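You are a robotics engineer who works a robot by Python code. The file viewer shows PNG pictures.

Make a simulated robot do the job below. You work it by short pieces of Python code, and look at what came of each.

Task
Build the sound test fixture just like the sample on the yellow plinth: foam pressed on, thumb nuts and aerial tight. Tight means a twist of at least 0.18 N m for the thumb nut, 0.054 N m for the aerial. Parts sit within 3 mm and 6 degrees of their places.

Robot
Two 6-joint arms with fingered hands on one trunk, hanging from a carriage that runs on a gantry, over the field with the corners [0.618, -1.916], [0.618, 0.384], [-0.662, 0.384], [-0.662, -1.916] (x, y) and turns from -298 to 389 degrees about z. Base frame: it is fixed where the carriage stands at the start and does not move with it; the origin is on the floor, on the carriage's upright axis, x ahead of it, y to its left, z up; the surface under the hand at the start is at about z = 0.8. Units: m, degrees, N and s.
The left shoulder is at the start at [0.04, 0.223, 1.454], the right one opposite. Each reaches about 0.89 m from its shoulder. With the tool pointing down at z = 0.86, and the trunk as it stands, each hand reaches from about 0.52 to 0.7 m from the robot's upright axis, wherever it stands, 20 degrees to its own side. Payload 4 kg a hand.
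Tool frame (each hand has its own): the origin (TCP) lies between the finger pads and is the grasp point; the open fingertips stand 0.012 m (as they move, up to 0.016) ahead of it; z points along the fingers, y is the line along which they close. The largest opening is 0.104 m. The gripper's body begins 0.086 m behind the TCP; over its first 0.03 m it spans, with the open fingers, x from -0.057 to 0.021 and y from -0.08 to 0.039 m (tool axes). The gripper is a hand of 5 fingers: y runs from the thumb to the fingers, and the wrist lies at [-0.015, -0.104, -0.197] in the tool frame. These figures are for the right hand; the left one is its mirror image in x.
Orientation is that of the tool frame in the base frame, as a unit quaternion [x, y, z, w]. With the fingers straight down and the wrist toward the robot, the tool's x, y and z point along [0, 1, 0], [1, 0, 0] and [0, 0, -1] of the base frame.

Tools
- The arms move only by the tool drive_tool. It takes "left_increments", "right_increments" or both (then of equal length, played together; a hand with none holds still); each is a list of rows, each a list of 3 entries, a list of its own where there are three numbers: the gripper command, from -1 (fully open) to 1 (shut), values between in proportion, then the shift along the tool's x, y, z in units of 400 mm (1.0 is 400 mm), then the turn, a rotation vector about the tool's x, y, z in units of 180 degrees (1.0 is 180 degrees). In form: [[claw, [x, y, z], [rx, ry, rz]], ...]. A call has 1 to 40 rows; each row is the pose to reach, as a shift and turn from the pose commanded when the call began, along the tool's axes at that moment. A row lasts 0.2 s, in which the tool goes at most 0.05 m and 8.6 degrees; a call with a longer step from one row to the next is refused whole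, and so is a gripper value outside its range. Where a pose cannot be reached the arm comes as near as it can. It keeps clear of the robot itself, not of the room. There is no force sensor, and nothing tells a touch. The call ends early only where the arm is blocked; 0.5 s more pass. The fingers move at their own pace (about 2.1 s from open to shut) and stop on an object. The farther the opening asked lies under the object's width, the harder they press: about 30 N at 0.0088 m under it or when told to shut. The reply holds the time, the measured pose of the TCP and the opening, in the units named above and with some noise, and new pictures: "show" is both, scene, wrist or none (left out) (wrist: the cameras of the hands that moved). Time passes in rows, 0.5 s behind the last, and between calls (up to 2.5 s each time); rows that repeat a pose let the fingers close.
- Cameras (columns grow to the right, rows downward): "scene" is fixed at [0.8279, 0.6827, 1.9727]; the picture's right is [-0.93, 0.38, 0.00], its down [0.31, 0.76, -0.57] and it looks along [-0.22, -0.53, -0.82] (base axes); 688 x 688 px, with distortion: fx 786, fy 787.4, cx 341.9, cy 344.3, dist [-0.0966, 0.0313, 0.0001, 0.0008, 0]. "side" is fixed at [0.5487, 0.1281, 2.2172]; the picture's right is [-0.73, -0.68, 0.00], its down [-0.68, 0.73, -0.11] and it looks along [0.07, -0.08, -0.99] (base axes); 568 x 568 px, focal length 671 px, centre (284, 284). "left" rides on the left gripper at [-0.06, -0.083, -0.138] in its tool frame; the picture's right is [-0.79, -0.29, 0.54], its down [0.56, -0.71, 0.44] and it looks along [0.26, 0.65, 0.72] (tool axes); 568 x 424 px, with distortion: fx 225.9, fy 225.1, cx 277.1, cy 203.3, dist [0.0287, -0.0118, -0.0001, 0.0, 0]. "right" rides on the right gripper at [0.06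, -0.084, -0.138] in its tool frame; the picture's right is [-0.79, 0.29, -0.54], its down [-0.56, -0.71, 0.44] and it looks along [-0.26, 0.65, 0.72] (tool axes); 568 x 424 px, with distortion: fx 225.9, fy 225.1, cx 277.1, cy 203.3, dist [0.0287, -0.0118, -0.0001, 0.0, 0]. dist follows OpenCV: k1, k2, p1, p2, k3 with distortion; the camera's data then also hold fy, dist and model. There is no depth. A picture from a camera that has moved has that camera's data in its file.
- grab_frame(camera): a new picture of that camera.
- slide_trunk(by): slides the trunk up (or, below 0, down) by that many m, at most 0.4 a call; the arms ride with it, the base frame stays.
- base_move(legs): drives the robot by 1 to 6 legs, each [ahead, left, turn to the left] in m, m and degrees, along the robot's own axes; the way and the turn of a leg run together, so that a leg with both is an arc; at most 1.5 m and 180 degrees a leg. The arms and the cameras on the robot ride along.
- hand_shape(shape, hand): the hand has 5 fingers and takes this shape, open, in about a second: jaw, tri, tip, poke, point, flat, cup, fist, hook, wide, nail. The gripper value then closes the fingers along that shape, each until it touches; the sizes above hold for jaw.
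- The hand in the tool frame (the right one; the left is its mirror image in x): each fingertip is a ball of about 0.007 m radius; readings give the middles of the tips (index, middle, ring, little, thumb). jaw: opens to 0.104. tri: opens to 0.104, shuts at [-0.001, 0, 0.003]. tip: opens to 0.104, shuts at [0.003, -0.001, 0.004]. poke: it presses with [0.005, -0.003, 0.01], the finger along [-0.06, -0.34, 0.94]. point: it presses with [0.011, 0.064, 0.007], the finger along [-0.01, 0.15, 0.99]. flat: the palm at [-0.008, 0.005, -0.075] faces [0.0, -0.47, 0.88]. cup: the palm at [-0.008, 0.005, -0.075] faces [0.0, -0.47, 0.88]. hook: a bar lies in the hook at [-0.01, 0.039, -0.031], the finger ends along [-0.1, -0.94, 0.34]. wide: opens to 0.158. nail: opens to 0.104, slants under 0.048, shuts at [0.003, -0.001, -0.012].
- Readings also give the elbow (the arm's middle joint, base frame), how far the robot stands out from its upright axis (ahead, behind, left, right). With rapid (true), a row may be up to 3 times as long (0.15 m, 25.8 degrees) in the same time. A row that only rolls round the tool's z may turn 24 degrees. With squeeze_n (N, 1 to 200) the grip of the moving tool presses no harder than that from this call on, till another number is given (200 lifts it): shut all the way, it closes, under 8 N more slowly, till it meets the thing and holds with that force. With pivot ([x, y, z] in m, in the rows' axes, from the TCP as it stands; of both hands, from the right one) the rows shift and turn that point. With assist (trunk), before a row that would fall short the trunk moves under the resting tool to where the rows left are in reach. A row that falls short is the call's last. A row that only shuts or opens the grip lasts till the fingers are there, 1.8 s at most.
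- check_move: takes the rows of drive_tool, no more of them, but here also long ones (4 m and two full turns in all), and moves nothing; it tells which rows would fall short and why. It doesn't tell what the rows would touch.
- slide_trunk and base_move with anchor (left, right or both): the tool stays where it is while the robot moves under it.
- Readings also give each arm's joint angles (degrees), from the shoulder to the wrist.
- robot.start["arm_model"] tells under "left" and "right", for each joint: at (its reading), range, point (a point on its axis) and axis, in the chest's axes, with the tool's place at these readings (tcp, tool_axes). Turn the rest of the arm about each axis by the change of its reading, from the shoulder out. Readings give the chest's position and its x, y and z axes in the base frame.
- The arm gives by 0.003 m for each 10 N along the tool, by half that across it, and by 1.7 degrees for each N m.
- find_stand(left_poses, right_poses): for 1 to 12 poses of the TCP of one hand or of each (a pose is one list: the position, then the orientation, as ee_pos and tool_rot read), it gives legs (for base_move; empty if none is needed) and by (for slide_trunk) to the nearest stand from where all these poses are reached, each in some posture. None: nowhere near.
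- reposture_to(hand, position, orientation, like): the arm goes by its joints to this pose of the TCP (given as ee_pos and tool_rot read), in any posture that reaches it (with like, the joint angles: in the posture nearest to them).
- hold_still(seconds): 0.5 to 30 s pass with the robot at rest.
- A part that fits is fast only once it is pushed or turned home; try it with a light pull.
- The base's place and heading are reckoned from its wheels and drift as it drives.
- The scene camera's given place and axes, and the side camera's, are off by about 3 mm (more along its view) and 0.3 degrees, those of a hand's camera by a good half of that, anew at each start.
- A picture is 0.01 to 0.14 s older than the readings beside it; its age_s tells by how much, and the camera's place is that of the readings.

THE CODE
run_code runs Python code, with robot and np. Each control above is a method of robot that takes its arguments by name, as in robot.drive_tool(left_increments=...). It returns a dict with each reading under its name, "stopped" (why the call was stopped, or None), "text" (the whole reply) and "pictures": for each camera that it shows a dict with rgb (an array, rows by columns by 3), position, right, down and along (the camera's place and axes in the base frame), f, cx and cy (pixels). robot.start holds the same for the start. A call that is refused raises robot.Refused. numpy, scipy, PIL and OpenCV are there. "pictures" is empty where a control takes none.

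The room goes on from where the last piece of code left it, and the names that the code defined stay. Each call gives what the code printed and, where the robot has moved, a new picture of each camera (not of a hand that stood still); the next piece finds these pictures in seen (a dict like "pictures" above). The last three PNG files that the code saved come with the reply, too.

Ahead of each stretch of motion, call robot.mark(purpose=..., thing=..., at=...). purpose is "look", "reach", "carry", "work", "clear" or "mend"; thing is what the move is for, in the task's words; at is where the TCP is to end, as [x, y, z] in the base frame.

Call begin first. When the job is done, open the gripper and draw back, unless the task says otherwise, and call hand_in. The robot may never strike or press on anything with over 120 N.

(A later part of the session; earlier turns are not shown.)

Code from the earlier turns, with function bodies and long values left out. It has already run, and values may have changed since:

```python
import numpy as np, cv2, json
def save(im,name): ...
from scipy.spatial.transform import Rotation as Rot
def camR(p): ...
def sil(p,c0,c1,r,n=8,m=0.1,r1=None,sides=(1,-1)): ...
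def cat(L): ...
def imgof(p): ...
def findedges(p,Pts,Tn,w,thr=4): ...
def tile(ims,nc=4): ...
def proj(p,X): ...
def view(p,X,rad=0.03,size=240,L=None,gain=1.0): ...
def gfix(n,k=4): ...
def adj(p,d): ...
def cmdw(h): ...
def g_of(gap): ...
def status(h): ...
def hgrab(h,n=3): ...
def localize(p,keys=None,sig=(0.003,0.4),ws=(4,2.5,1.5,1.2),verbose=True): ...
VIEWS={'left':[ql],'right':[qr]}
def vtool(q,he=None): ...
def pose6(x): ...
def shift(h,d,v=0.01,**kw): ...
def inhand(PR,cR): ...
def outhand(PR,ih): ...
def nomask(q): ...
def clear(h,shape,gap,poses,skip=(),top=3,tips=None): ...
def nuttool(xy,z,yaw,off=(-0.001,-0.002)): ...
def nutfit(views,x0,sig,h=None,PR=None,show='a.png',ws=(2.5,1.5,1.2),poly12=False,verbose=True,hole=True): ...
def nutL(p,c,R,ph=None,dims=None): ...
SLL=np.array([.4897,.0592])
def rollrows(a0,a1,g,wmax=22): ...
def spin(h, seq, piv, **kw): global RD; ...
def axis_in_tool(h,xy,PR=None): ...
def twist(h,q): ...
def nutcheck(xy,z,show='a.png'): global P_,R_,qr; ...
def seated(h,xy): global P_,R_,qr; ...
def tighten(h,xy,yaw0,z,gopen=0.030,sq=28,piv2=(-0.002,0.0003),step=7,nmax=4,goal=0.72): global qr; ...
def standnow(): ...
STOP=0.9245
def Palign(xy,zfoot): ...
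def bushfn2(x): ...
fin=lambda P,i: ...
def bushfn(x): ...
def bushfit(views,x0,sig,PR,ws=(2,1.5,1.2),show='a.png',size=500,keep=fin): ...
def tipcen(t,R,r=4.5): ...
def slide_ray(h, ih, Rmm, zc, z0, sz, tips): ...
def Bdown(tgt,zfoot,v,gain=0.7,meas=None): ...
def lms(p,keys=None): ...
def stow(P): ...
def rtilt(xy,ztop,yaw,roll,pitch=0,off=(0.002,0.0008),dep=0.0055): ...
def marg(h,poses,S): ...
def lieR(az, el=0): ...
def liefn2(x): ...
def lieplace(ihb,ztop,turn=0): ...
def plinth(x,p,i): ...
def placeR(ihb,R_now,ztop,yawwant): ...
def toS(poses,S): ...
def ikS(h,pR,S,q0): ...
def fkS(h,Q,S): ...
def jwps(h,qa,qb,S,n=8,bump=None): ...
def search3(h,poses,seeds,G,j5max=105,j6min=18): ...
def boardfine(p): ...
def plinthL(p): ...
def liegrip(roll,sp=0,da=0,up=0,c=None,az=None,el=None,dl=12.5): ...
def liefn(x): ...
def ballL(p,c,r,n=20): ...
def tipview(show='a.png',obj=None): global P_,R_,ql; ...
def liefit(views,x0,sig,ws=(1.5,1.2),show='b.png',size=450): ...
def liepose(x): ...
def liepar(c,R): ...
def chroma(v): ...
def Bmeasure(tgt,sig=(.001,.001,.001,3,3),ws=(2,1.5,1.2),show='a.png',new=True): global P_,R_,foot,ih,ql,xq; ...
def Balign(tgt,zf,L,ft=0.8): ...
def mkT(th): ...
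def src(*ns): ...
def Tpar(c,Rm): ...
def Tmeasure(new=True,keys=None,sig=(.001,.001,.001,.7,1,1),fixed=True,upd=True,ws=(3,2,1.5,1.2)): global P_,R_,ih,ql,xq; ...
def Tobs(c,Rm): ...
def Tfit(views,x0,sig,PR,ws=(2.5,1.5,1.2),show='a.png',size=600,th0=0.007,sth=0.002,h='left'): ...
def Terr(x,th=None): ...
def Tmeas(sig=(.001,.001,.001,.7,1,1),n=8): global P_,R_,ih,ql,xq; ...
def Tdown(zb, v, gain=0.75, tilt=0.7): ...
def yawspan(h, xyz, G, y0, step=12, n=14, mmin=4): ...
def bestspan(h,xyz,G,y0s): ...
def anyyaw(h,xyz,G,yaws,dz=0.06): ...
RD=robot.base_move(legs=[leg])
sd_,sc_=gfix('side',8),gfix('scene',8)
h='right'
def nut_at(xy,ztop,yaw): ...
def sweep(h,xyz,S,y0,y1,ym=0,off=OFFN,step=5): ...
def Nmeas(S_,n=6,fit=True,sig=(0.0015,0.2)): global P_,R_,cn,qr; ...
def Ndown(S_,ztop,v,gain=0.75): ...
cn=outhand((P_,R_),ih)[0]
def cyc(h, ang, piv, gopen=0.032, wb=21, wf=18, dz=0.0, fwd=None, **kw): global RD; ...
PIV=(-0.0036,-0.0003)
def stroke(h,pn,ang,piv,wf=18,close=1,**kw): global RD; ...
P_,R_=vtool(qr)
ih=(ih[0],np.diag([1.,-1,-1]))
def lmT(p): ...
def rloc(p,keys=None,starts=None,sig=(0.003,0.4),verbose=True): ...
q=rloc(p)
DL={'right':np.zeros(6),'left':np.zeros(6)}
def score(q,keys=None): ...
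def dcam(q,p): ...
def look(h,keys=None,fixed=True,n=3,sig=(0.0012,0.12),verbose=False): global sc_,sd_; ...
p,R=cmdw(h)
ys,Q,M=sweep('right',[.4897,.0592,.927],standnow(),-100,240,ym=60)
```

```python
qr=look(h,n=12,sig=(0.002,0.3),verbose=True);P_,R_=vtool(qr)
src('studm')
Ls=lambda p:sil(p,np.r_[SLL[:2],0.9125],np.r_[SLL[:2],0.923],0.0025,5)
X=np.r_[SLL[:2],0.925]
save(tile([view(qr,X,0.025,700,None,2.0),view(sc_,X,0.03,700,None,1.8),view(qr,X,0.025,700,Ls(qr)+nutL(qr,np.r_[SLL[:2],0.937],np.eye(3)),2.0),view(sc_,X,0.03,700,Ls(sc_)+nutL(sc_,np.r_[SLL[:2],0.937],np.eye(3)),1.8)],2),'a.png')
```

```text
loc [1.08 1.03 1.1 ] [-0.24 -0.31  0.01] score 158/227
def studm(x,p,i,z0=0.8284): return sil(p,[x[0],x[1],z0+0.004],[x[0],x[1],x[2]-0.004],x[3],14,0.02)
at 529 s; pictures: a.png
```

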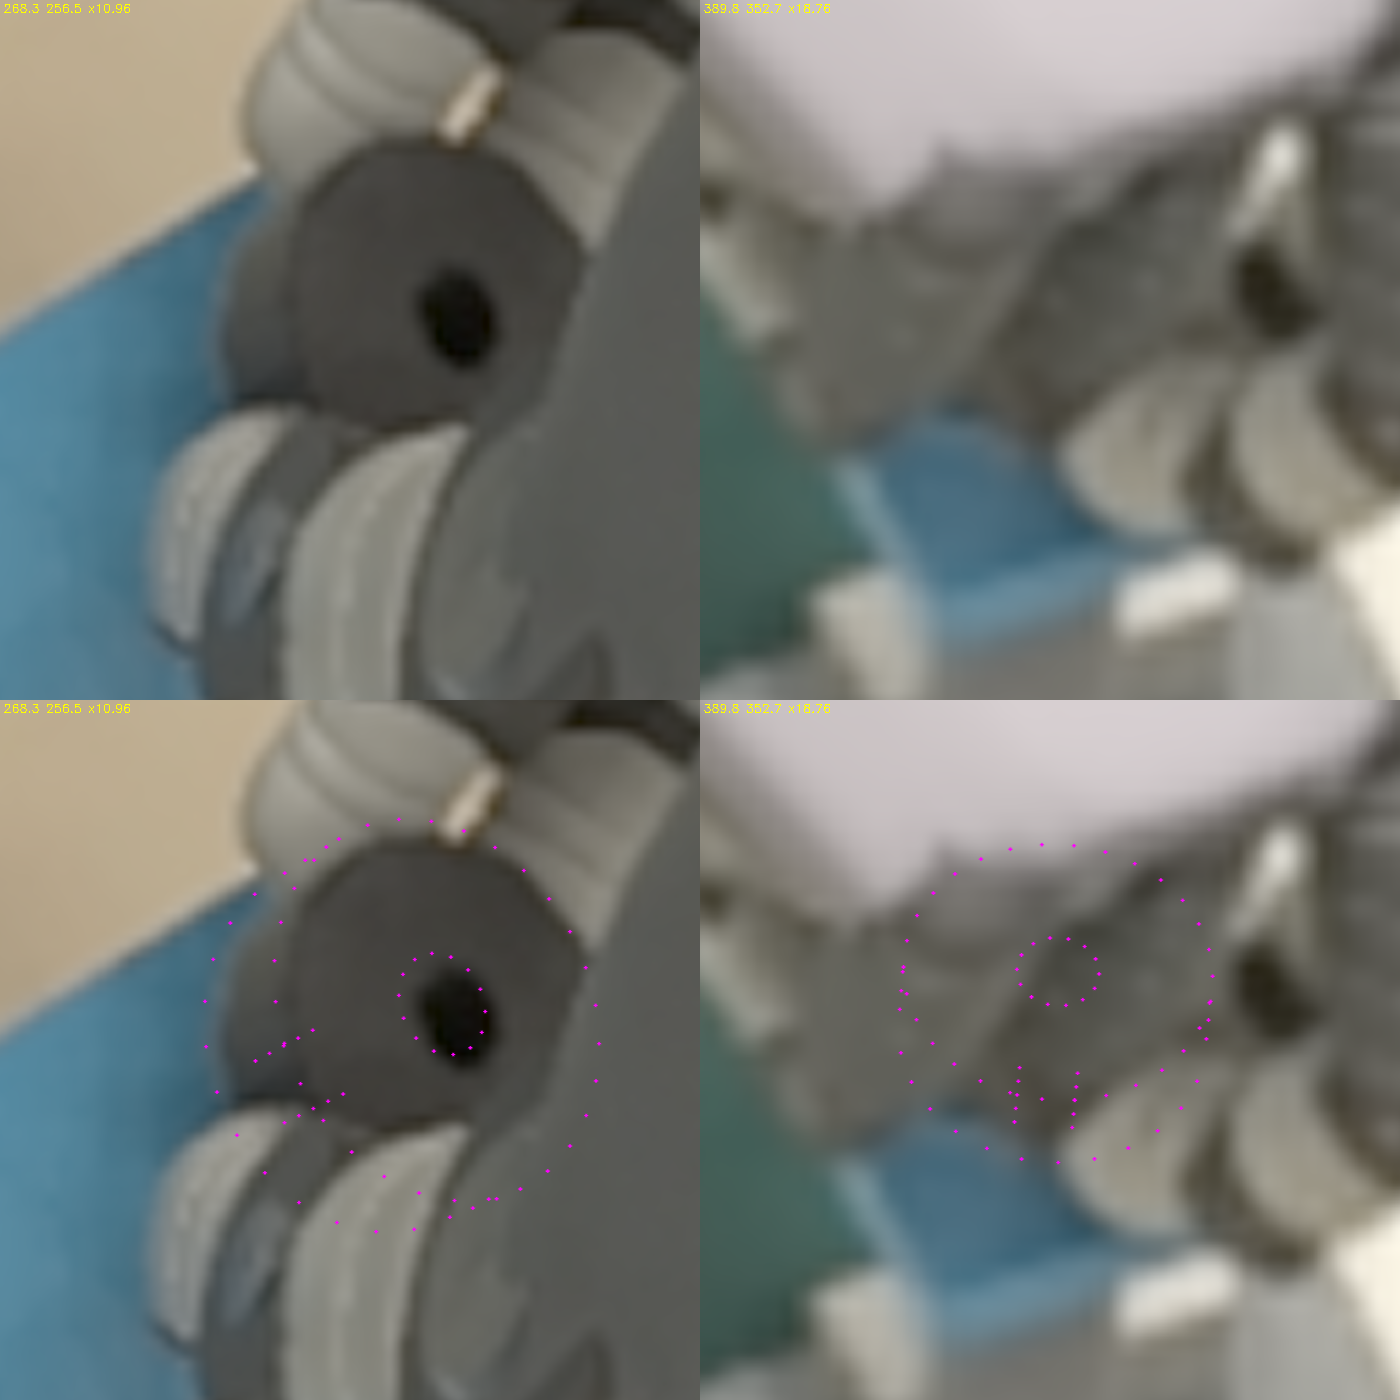

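```python
robot.mark(purpose='mend',thing='thumb nut',at=[float(a) for a in nut_at(SLL,0.930,120)[0]])
shift(h,[0,0,0.0052],v=0.002,quiet=True);Nmeas(SLL,n=10,sig=(0.002,0.3));status(h)
```

```text
nut-stud [0.45 0.29] top 0.9375 bottom-studtop -1.0 tilt [-0.33 -0.25  0.  ] pos-cmd [ 0.9  1.3 -1.1] fit-pred [0.36 0.42 0.  ] [  6.9  13.4 -11.   16.   -0.8 -17.7]
right t=530.0 pos [0.4866 0.0562 0.9347] yaw 120.00 z-axis [-0.0014 -0.0024 -1.    ] | meas-cmd mm [ 0.83  0.67 -1.79] deg [-0.14  0.08  0.  ] gap 0.0164 stopped None
at 530 s; pictures: scene, side, a.png
```

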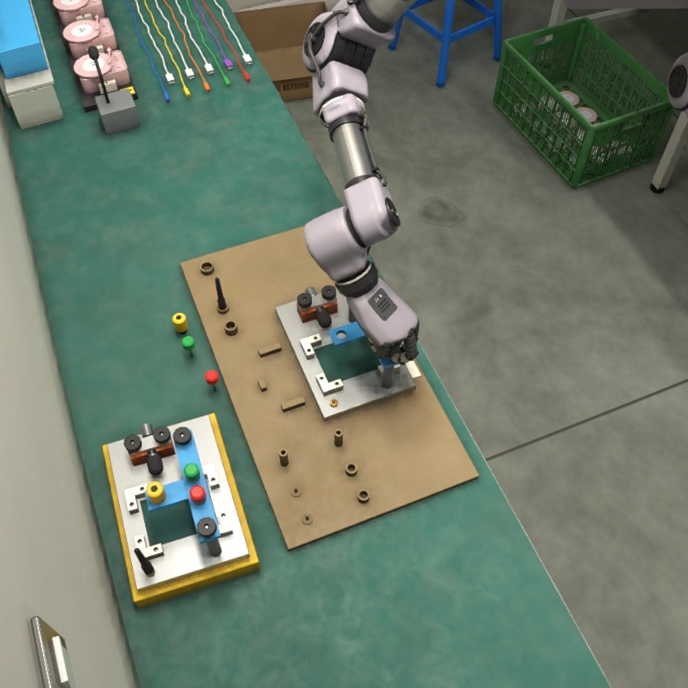

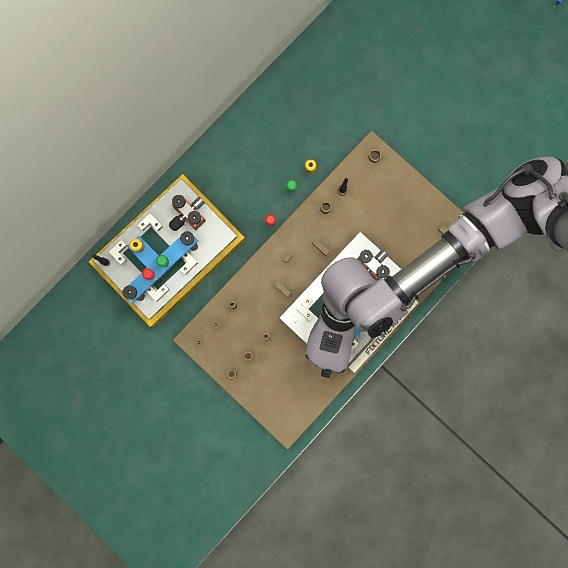

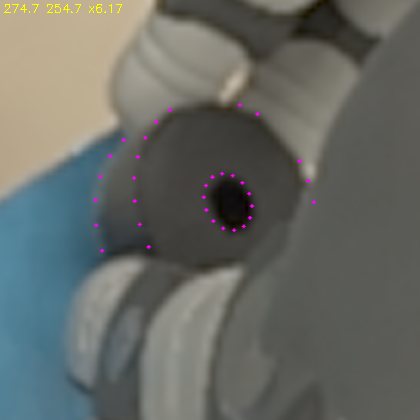

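```python
for i in(-5,-4,-3,-2,-1):
    v=VIEWS['right'][i];PR=vtool(v);c0=outhand(PR,ih)[0];o=[]
    for z in(0.9375,0.9385) if i>-5 else (c0[2],c0[2]+0.001,c0[2]+0.0015):
        u=v['position'];c1=u+(c0-u)*(z-u[2])/(c0[2]-u[2])
        x=nutfit([nomask(v)],np.r_[c1,0,0,0],[.001,.001,.00001,1e-3,1,1],'right',PR,verbose=False,show=None);o.append(((x[:2]-SLL[:2])*1000).round(2).tolist()+(inhand(PR,pose6(x))[0]*1000).round(2).tolist())
    print(i,'%.4f'%c0[2],o)
```

```text
-5 0.9396 [[-0.28, 0.42, -4.14, 0.55, -2.04], [-0.2, -0.53, -3.75, -0.32, -3.04], [-0.21, -0.94, -3.54, -0.67, -3.54]]
-4 0.9370 [[0.84, 0.3, -4.25, 0.49, -2.56], [0.87, -0.63, -3.81, -0.33, -3.56]]
-3 0.9359 [[1.04, 0.05, -4.22, -0.03, -3.65], [1.08, -0.78, -3.84, -0.77, -4.65]]
-2 0.9359 [[1.0, 0.04, -4.2, -0.02, -3.63], [1.04, -0.79, -3.83, -0.77, -4.64]]
-1 0.9375 [[0.81, 0.7, -4.85, 0.72, -2.05], [0.85, -0.3, -4.37, -0.17, -3.05]]
at 530 s; pictures: none, as the robot has not moved
```

```python
ih=(np.array([-0.0045,0.0000,-0.0028]),ih[1])
shift(h,[-0.001,0.0001,0.0003],v=0.002,quiet=True);Nmeas(SLL,n=10,sig=(0.002,0.3));status(h)
```

```text
nut-stud [-0.35 -0.83] top 0.9383 bottom-studtop -0.2 tilt [-0.33 -0.17 -0.  ] pos-cmd [ 0.6  0.5 -1.3] fit-pred [-0.07  0.09  0.  ] [  6.9  13.4 -10.1  14.2   0.8 -18.7]
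right t=530.6 pos [0.4858 0.0561 0.935 ] yaw 120.00 z-axis [-0.0033 -0.003  -1.    ] | meas-cmd mm [ 1.03  0.47 -1.79] deg [-0.17  0.19  0.  ] gap 0.0179 stopped None
at 531 s; pictures: scene, side, a.png
```

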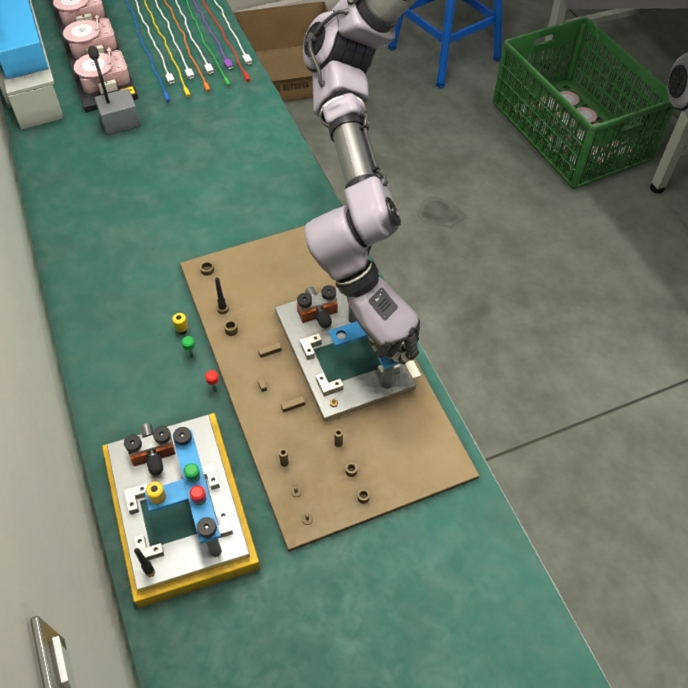

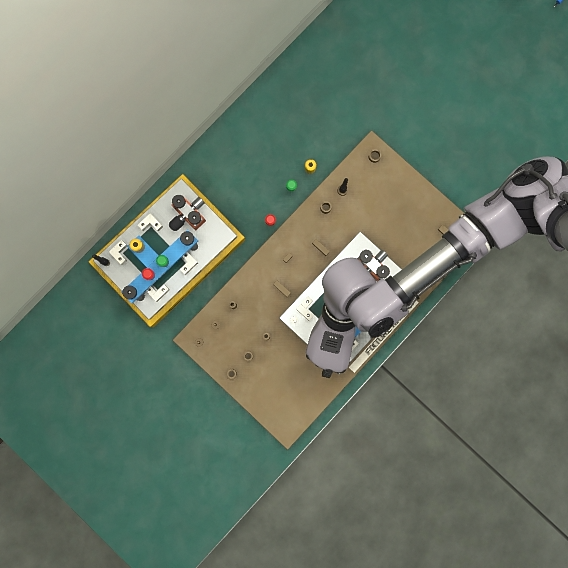

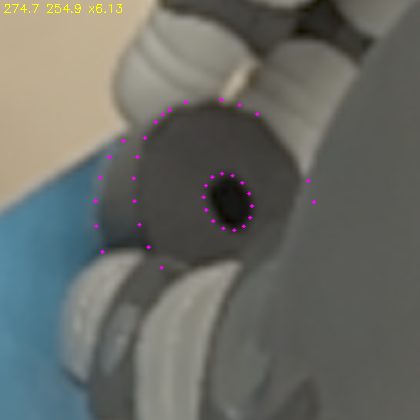

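```python
robot.mark(purpose='carry',thing='thumb nut',at=[float(a) for a in nut_at(SLL,0.930,120)[0]])
Ndown(SLL,0.9352,0.0015,gain=0.6);status(h)
```

```text
nut-stud [-0.14  0.39] top 0.9372 bottom-studtop -1.3 tilt [-0.28 -0.17  0.  ] pos-cmd [0.6 1.2 0.7] fit-pred [-0.48  0.27  0.  ] [  6.9  13.4  -9.7  14.7   1.1 -17.2]
lag 2.0
right t=531.6 pos [0.4852 0.0565 0.9338] yaw 120.00 z-axis [-0.0014 -0.0024 -1.    ] | meas-cmd mm [0.21 0.37 0.13] deg [-0.14  0.08  0.  ] gap 0.0185 stopped None
at 532 s; pictures: scene, side, a.png
```

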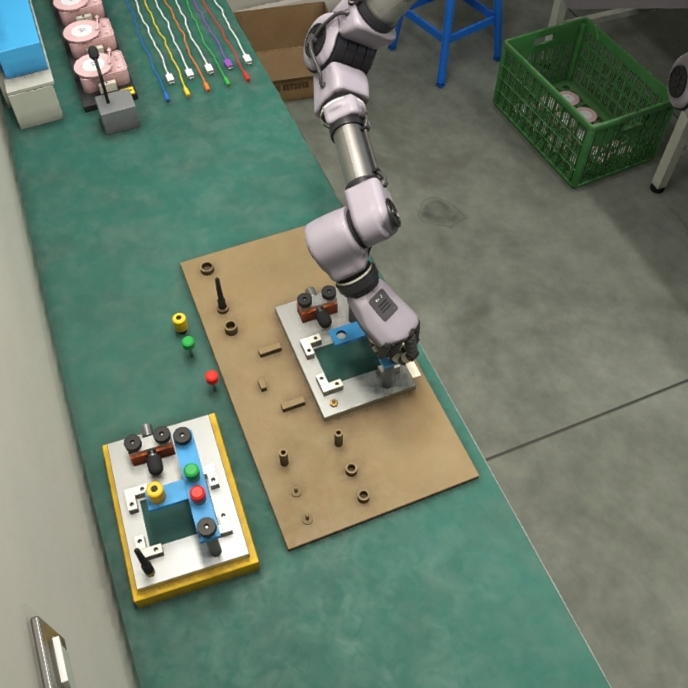

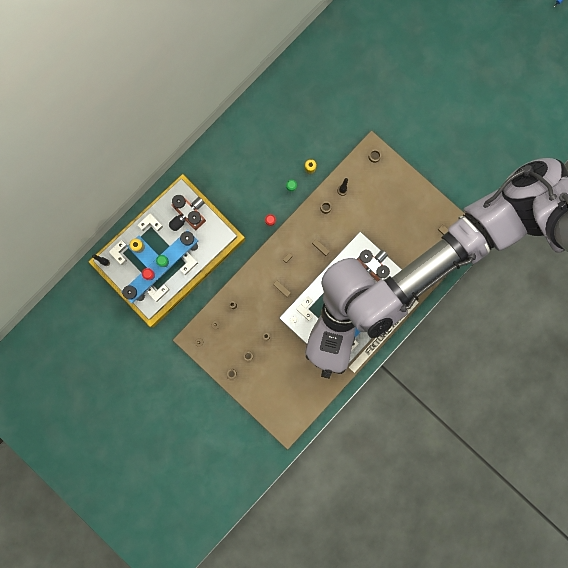

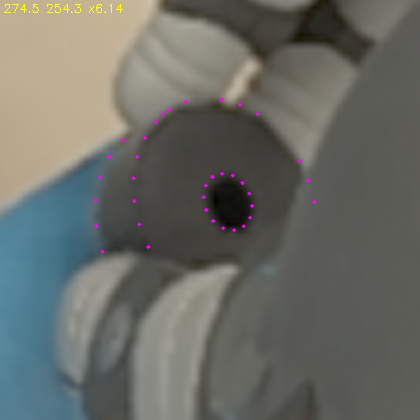

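```python
robot.mark(purpose='work',thing='thumb nut',at=[0.4897,0.0592,0.9262])
pv=axis_in_tool(h,SLL[:2]);print(pv,axis_in_tool(h,SLL[:2],(P_,R_)))
spin(h,rollrows(0,60,1.0,10),(-0.0046,0.0004))
Nmeas(SLL,n=8,sig=(0.002,0.3));status(h)
```

```text
[-0.0056  0.0003] [-0.0044 -0.0004]
nut-stud [-0.09 -0.28] top 0.9361 bottom-studtop -2.4 tilt [ 0.18 -0.19 -0.  ] pos-cmd [ 1.1  0.5 -0.5] fit-pred [0.28 0.24 0.  ] [  6.9  13.4  -9.6  16.2  -0.2 -17. ]
right t=533.5 pos [0.4857 0.0607 0.9328] yaw 59.96 z-axis [ 0.0005  0.0019 -1.    ] | meas-cmd mm [ 1.11 -0.03 -0.87] deg [ 0.11 -0.03 -0.04] gap 0.0162 stopped None
at 533 s; pictures: scene, right, side, a.png
```

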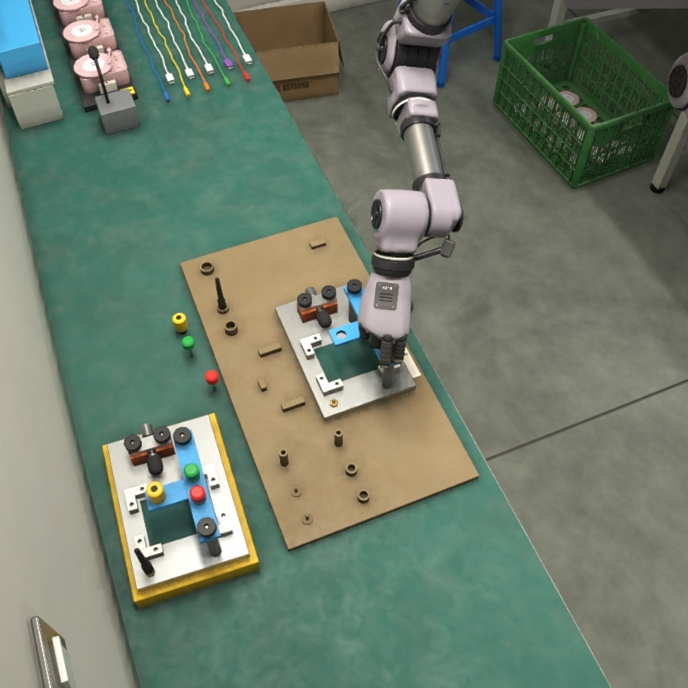

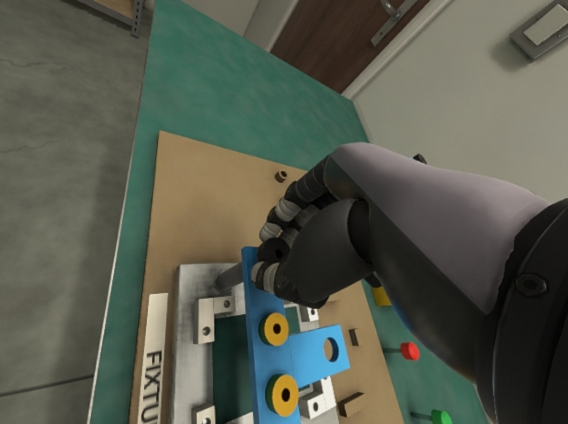

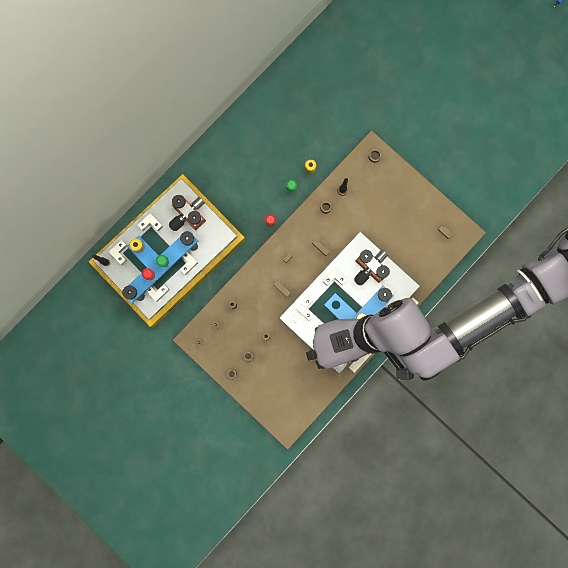

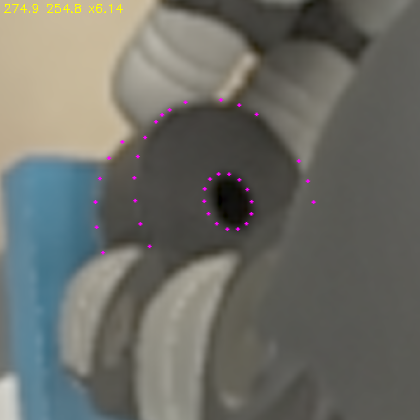

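```python
Ndown(SLL,0.9325,0.002,gain=0.0)
if cn[2]<0.9335: Ndown(SLL,0.9292,0.002,gain=0.0)
status(h);print(cmdw(h)[0],axis_in_tool(h,SLL[:2]),axis_in_tool(h,SLL[:2],(P_,R_)))
```

```text
nut-stud [-0.13 -0.37] top 0.9323 bottom-studtop -6.2 tilt [ 0.16 -0.35 -0.  ] pos-cmd [ 1.1  0.4 -0.7] fit-pred [0.57 0.43 0.  ] [  6.9  13.4  -9.6  16.2  -0.2 -17. ]
lag -0.2
nut-stud [0.2  0.04] top 0.9299 bottom-studtop -8.6 tilt [ 0.11 -0.33 -0.  ] pos-cmd [ 1.4  0.8 -0.1] fit-pred [0.71 0.66 0.01] [  6.9  13.4  -9.6  16.2  -0.2 -17. ]
lag 0.7
right t=535.5 pos [0.4855 0.0618 0.927 ] yaw 60.19 z-axis [ 0.0063  0.0004 -1.    ] | meas-cmd mm [ 0.92  1.07 -0.05] deg [ 0.02 -0.36  0.19] gap 0.0169 stopped None
[0.4846 0.0607 0.9271] [-0.0052  0.0012] [-0.0043 -0.0001]
at 535 s; pictures: scene, right, side, a.png
```

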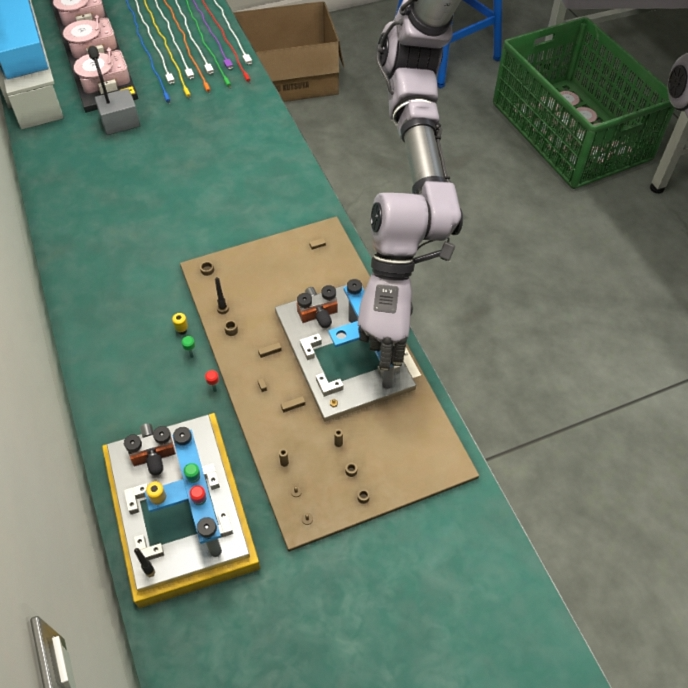

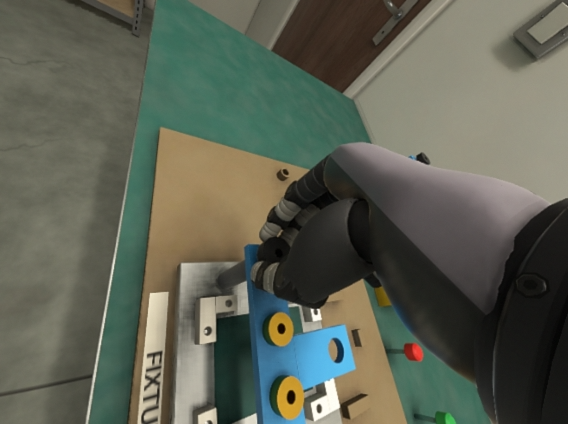

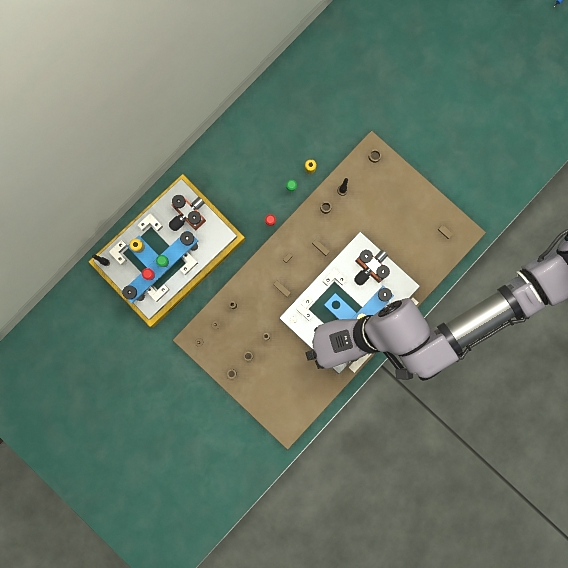

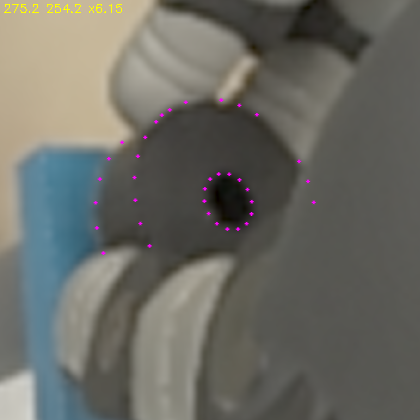

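```python
SLc=SLL[:2]-np.array([0.0009,0.0006]);pv=tuple(axis_in_tool(h,SLc));print(pv)
spin(h,rollrows(0,120,1.0,16),pv);tot=120
print(seated(h,SLc));zt=nutcheck(SLL[:2],0.9305)
```

```text
(np.float64(-0.004675024173912441), np.float64(0.00024822304887687905))
t=537.7 yaw cmd -60.0 lag vis -0.01 cam -0.29 tcp -0.36 pos-cmd [ 0.9  0.9 -0.2] z 0.9269 tips [  6.9  13.4  -9.6  16.2   0.  -17.7]
False
t=537.7 yaw cmd -60.0 lag vis -0.01 cam -0.29 tcp -0.36 pos-cmd [ 0.9  0.9 -0.2] z 0.9269 tips [  6.9  13.4  -9.6  16.2   0.  -17.7]
   nut [0.4898 0.0591 0.9305] axis in tool [-0.0048  0.0005]
at 538 s; pictures: scene, right, side, a.png
```

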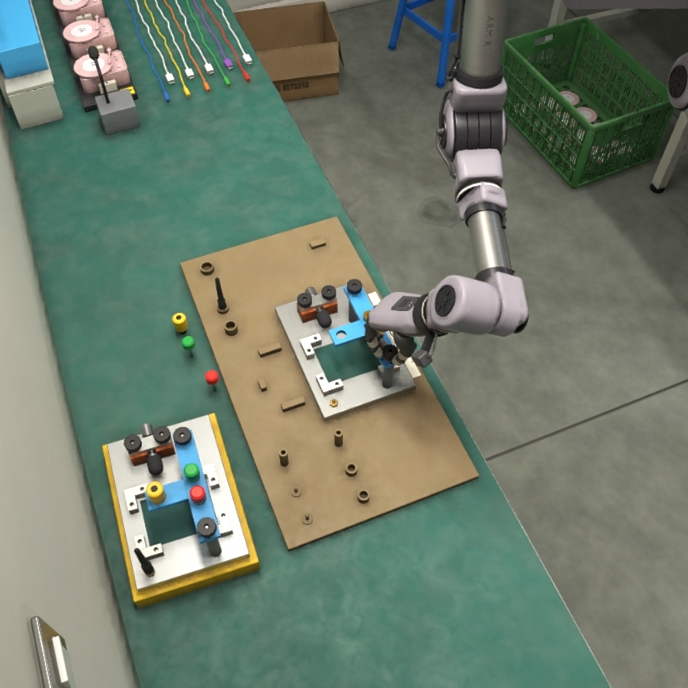

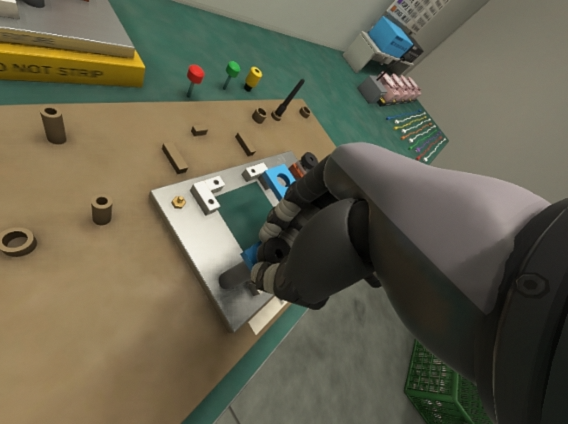

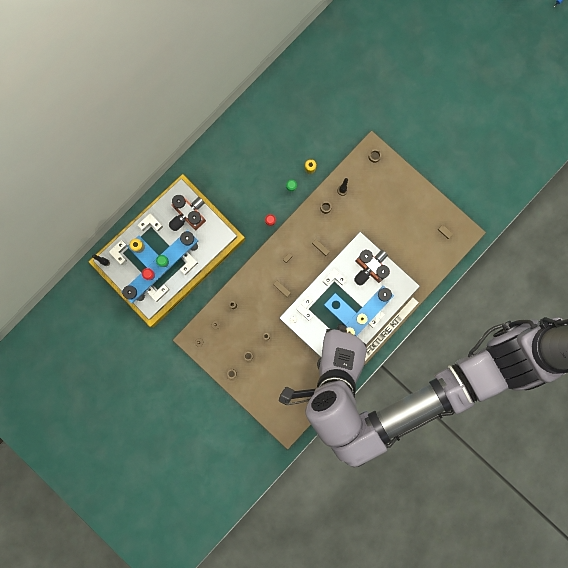

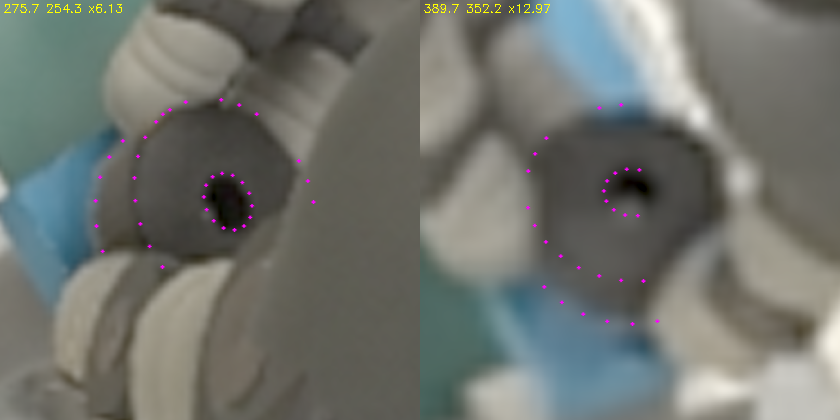

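```python
go_=g_of(0.032)
spin(h,[(go_,0)]+rollrows(0,-250,go_,22),pv)
qr=look(h,fixed=False,n=4,sig=(0.002,0.3),verbose=True);P_,R_=vtool(qr);twist(h,qr)
ax=axis_in_tool(h,SLL[:2],(P_,R_));print(axis_in_tool(h,SLc),ax)
assert np.linalg.norm(ax-[-0.0045,0])<0.003
p,R=cmdw(h);PIV=(-0.0038,-0.0002);pn=np.r_[SLc,p[2]+0.0004]-R@np.r_[PIV,0]
stroke(h,pn,250,PIV);tot+=250
s_=seated(h,SLc);print(tot,s_,axis_in_tool(h,SLL[:2],(P_,R_)))
zt=nutcheck(SLL[:2],0.930)
```

```text
loc [0.39 0.98 0.53] [ 0.21 -0.3  -0.47] score 131/230
t=541.8 yaw cmd -170.0 lag vis -0.26 cam 0.20 tcp 0.12 pos-cmd [ 1.1  0.6 -0.6] z 0.9265 tips [  8.3  23.1 -10.2  24.1  -0.4 -23.7]
[-0.0047  0.0002] [-0.0048  0.0005]
t=546.2 yaw cmd -60.0 lag vis 0.01 cam -0.04 tcp 0.00 pos-cmd [ 2.7  0.6 -1.1] z 0.9264 tips [  6.   10.7  -9.6  13.7   0.7 -19.4]
370 False [-0.0053 -0.001 ]
t=546.2 yaw cmd -60.0 lag vis 0.01 cam -0.04 tcp 0.00 pos-cmd [ 2.7  0.6 -1.1] z 0.9264 tips [  6.   10.7  -9.6  13.7   0.7 -19.4]
   nut [0.4899 0.0591 0.9292] axis in tool [-0.0053 -0.001 ]
at 546 s; pictures: scene, side, a.png
```

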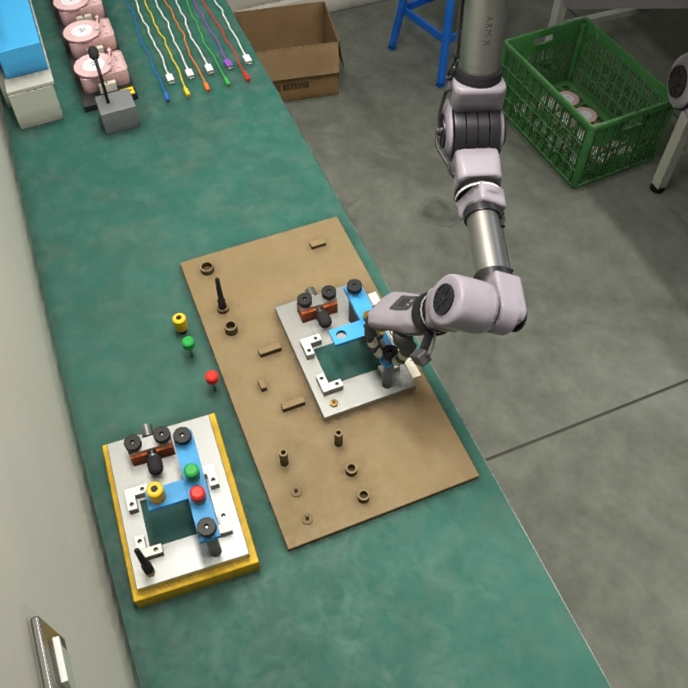

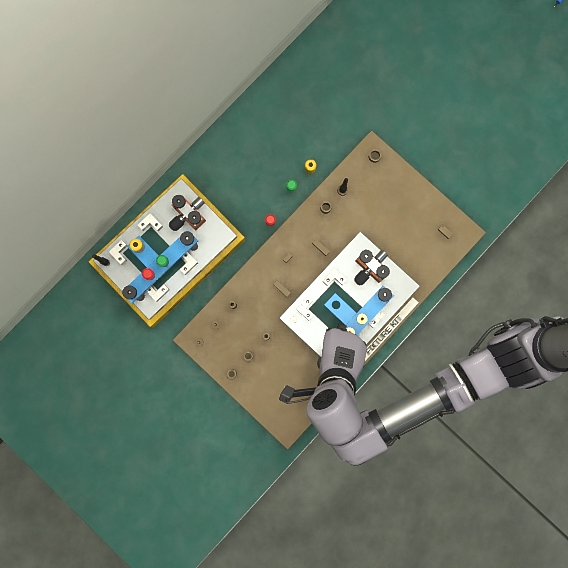

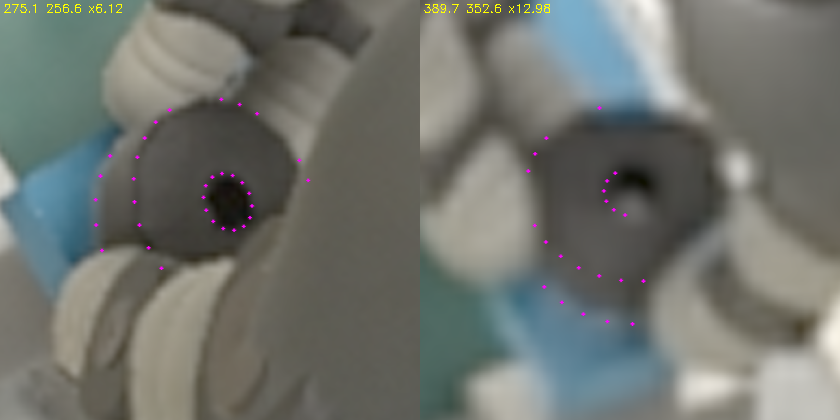

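```python
for k in range(4):
    cyc(h,250,PIV,wb=22,dz=(0.0,0.0,0.0003,0.0003)[k]);tot+=250;s_=seated(h,SLc);print(tot,s_,axis_in_tool(h,SLL[:2],(P_,R_)))
    if s_:break
zt=nutcheck(SLL[:2],0.9272)
```

```text
t=554.5 yaw cmd -60.0 lag vis -0.07 cam -0.19 tcp -0.22 pos-cmd [ 3.5  1.7 -0.4] z 0.9271 tips [  6.   10.7 -10.6  16.3  -0.5 -17.9]
620 True [-0.0066 -0.0005]
t=554.5 yaw cmd -60.0 lag vis -0.07 cam -0.19 tcp -0.22 pos-cmd [ 3.5  1.7 -0.4] z 0.9271 tips [  6.   10.7 -10.6  16.3  -0.5 -17.9]
   nut [0.49   0.0591 0.9286] axis in tool [-0.0066 -0.0005]
at 555 s; pictures: scene, side, a.png
```

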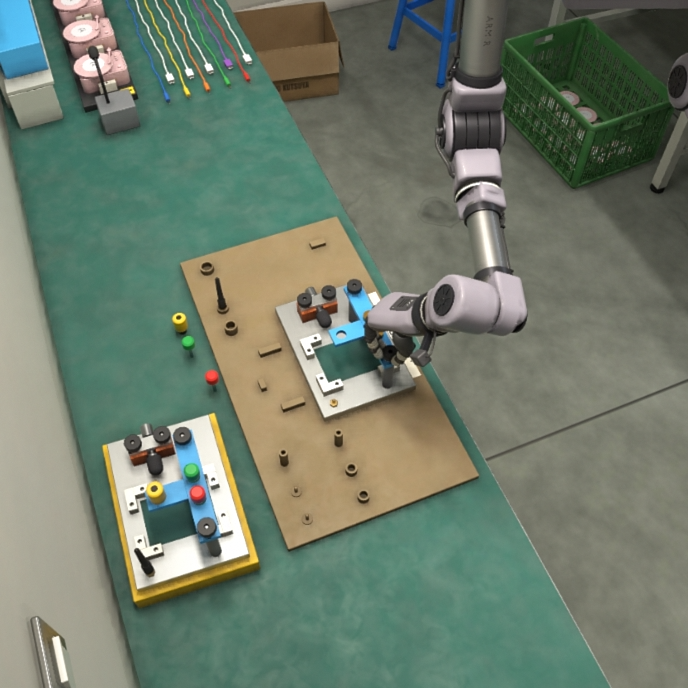

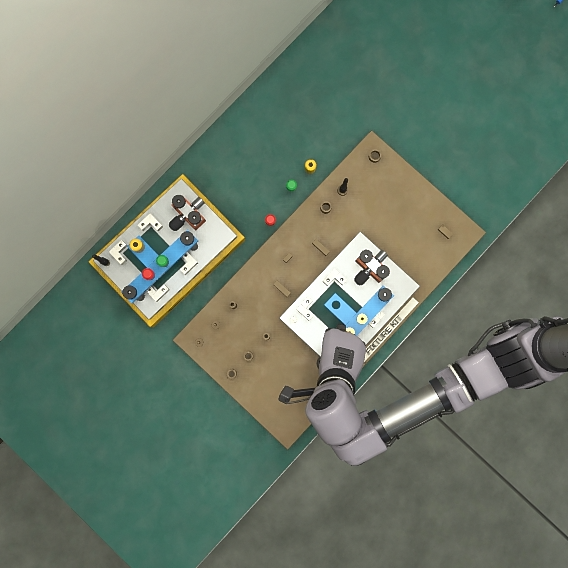

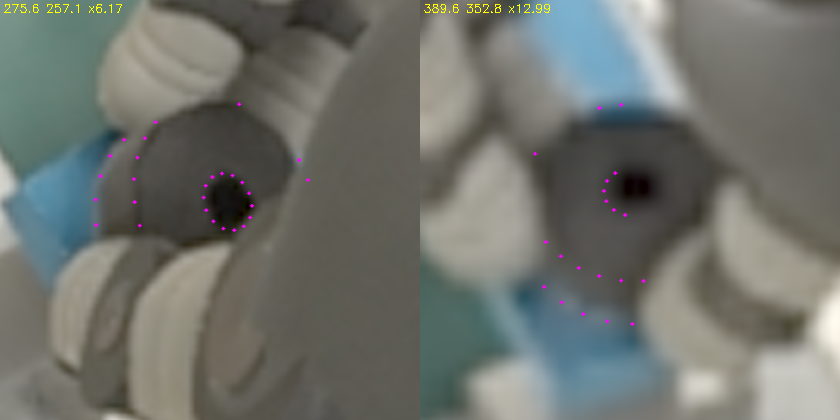

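```python
def seat2(S_):
    seated(h,S_[:2]);ax=axis_in_tool(h,S_[:2],(P_,R_));tp=np.array(RD[h+'_fingertips']);print('   ',tot,ax)
    return ax[0]<-0.0078 or tp[0,1]<0.0095
for k in range(3):
    cyc(h,250,PIV,wb=22,dz=(0.0003,0.0003,0.0003)[k]);tot+=250;s_=seat2(SLL)
    if s_:break
zt=nutcheck(SLL[:2],0.9272)
```

```text
t=563.1 yaw cmd -60.0 lag vis 0.03 cam -0.12 tcp 0.00 pos-cmd [ 1.2  1.3 -1. ] z 0.9262 tips [  6.   13.  -10.2  15.7  -0.5 -17.9]
    870 [-0.0044  0.0003]
t=571.3 yaw cmd -60.0 lag vis -0.25 cam -0.44 tcp -0.47 pos-cmd [ 2.6  1.4 -0.8] z 0.9261 tips [  6.8  12.4  -9.8  15.4  -0.1 -17.5]
    1120 [-0.0057 -0.0004]
t=579.4 yaw cmd -60.0 lag vis -0.02 cam -0.01 tcp -0.11 pos-cmd [ 2.4  2.4 -1.3] z 0.9253 tips [  7.8  13.3  -9.9  16.8   0.3 -17.8]
    1370 [-0.0059  0.0006]
t=579.4 yaw cmd -60.0 lag vis -0.02 cam -0.01 tcp -0.11 pos-cmd [ 2.4  2.4 -1.3] z 0.9253 tips [  7.8  13.3  -9.9  16.8   0.3 -17.8]
   nut [0.4896 0.0593 0.9273] axis in tool [-0.0059  0.0006]
at 579 s; pictures: scene, side, a.png
```

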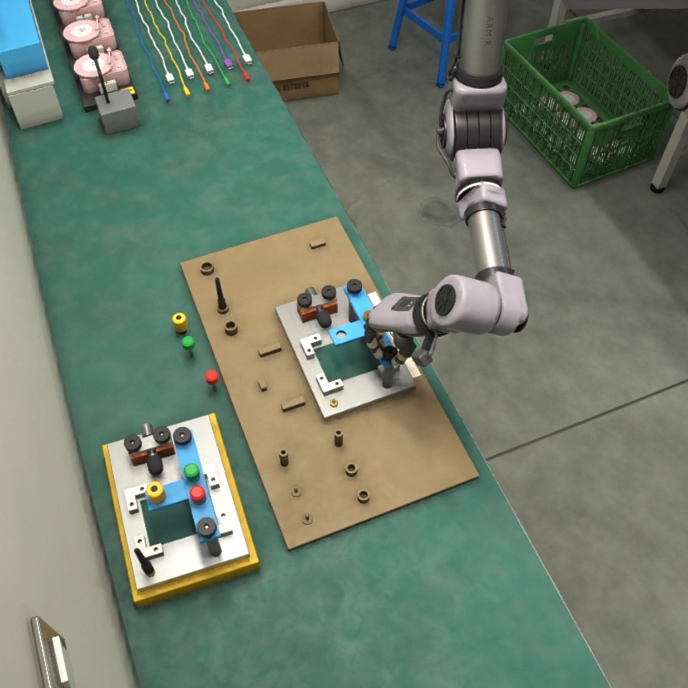

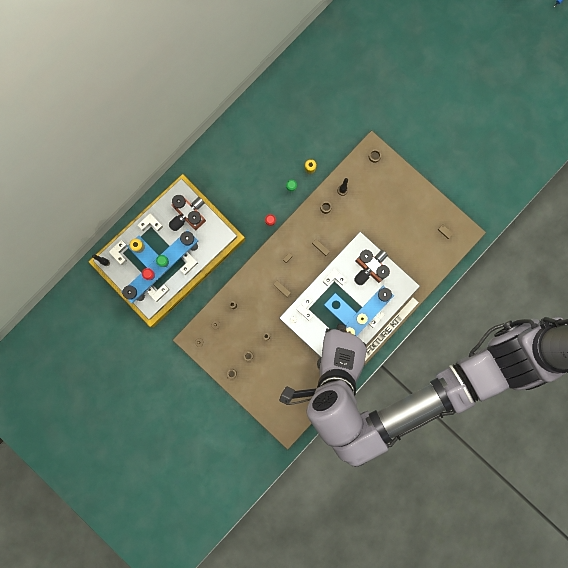

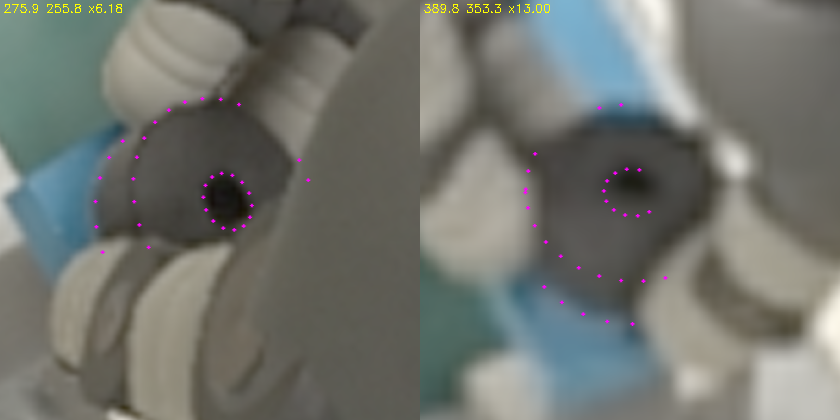

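```python
cyc(h,250,PIV,wb=22,dz=0.0003,fwd=210);tot+=210;s_=seat2(SLL)
if not s_:
    spin(h,rollrows(0,40,1.0,16),PIV);tot+=40;s_=seat2(SLL)
print(s_);zt=nutcheck(SLL[:2],0.9265)
```

```text
t=587.3 yaw cmd -20.0 lag vis 0.11 cam 0.04 tcp -0.06 pos-cmd [ 1.9  4.8 -0.3] z 0.9260 tips [  5.9   9.6 -10.   17.3  -1.5 -17.1]
    1580 [-0.008   0.0003]
True
t=587.3 yaw cmd -20.0 lag vis 0.11 cam 0.04 tcp -0.06 pos-cmd [ 1.9  4.7 -0.3] z 0.9260 tips [  5.9   9.6 -10.   17.3  -1.5 -17.1]
   nut [0.4897 0.0592 0.9267] axis in tool [-0.008   0.0003]
at 587 s; pictures: scene, right, side, a.png
```

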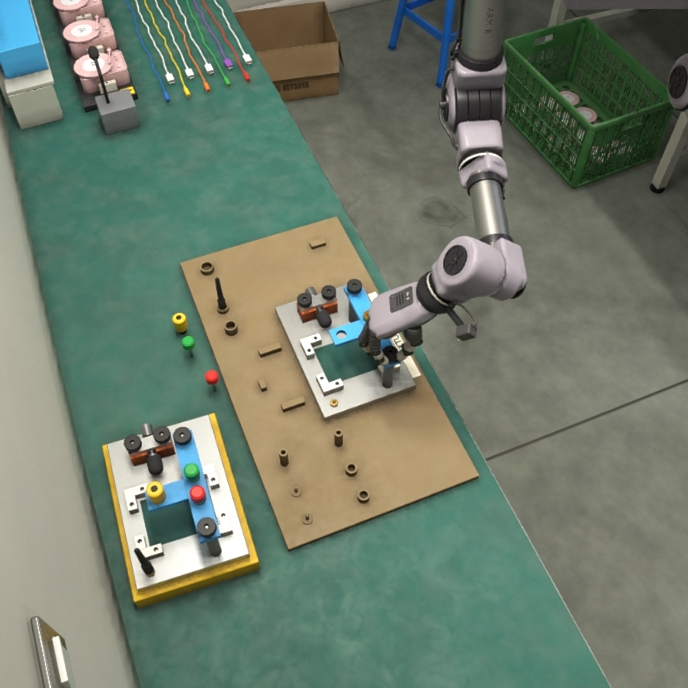

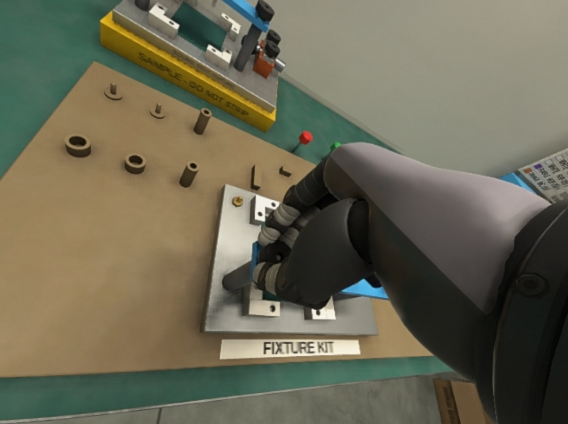

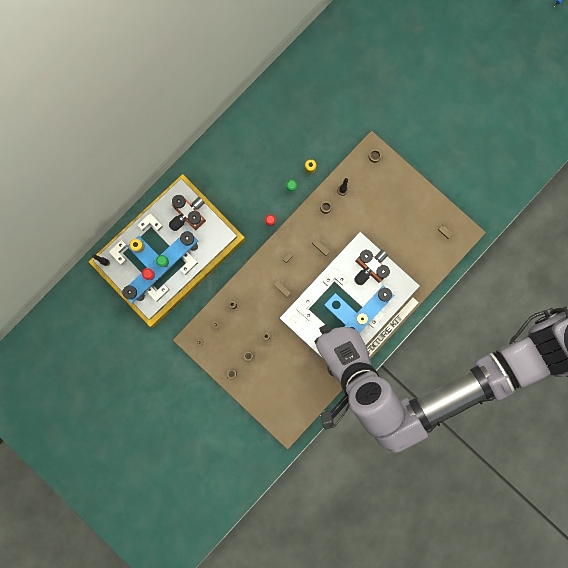

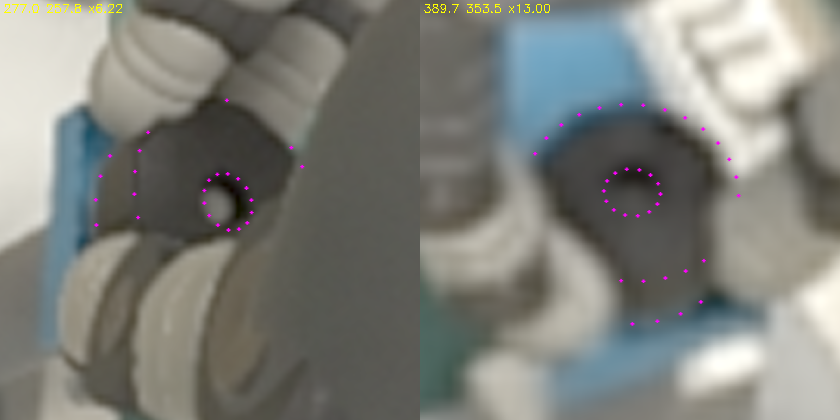

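```python
tighten(h,SLc,25,0.9260,nmax=6)
```

```text
t=590.9 yaw cmd 25.0 lag vis -0.18 cam -0.19 tcp -0.27 pos-cmd [-0.5  0.4 -1.3] z 0.9247 tips [  6.6  16.  -10.4  17.    1.1 -15.9]
t=591.8 yaw cmd 18.0 lag vis 0.11 cam 0.08 tcp 0.12 pos-cmd [-0.4  1.3 -1. ] z 0.9250 tips [  7.2  14.7 -10.4  17.   -1.9 -16.3]
t=592.6 yaw cmd 11.0 lag vis 0.41 cam 0.02 tcp 0.11 pos-cmd [-0.5  1.9 -1.1] z 0.9249 tips [  7.2  14.7 -10.4  17.   -2.1 -16.3]
t=593.4 yaw cmd 4.0 lag vis 0.35 cam -0.05 tcp -0.13 pos-cmd [-0.3  2.  -1. ] z 0.9250 tips [  7.2  14.7 -10.4  17.   -0.9 -16. ]
t=594.2 yaw cmd -3.0 lag vis 0.26 cam 0.39 tcp 0.23 pos-cmd [-0.2  2.1 -0.8] z 0.9252 tips [  7.2  14.7 -10.4  17.   -0.9 -16. ]
t=595.0 yaw cmd -10.0 lag vis 0.49 cam 0.05 tcp 0.17 pos-cmd [ 0.1  1.7 -1. ] z 0.9250 tips [  7.2  14.7  -9.6  16.2   0.6 -16.8]
t=595.7 yaw cmd -17.0 lag vis 0.50 cam 0.03 tcp 0.15 pos-cmd [ 0.2  2.1 -1. ] z 0.9250 tips [  7.2  14.7  -9.6  16.2  -0.1 -15.8]
t=597.1 yaw cmd -17.0 lag vis -0.20 cam -0.19 tcp -0.26 pos-cmd [ 0.5  0.4 -0.2] z 0.9258 tips [  7.9  22.3 -10.3  22.    0.1 -22.5]
give 0.45 deg, spring-back 0.45 deg
at 597 s; pictures: scene, right, side, a.png
```

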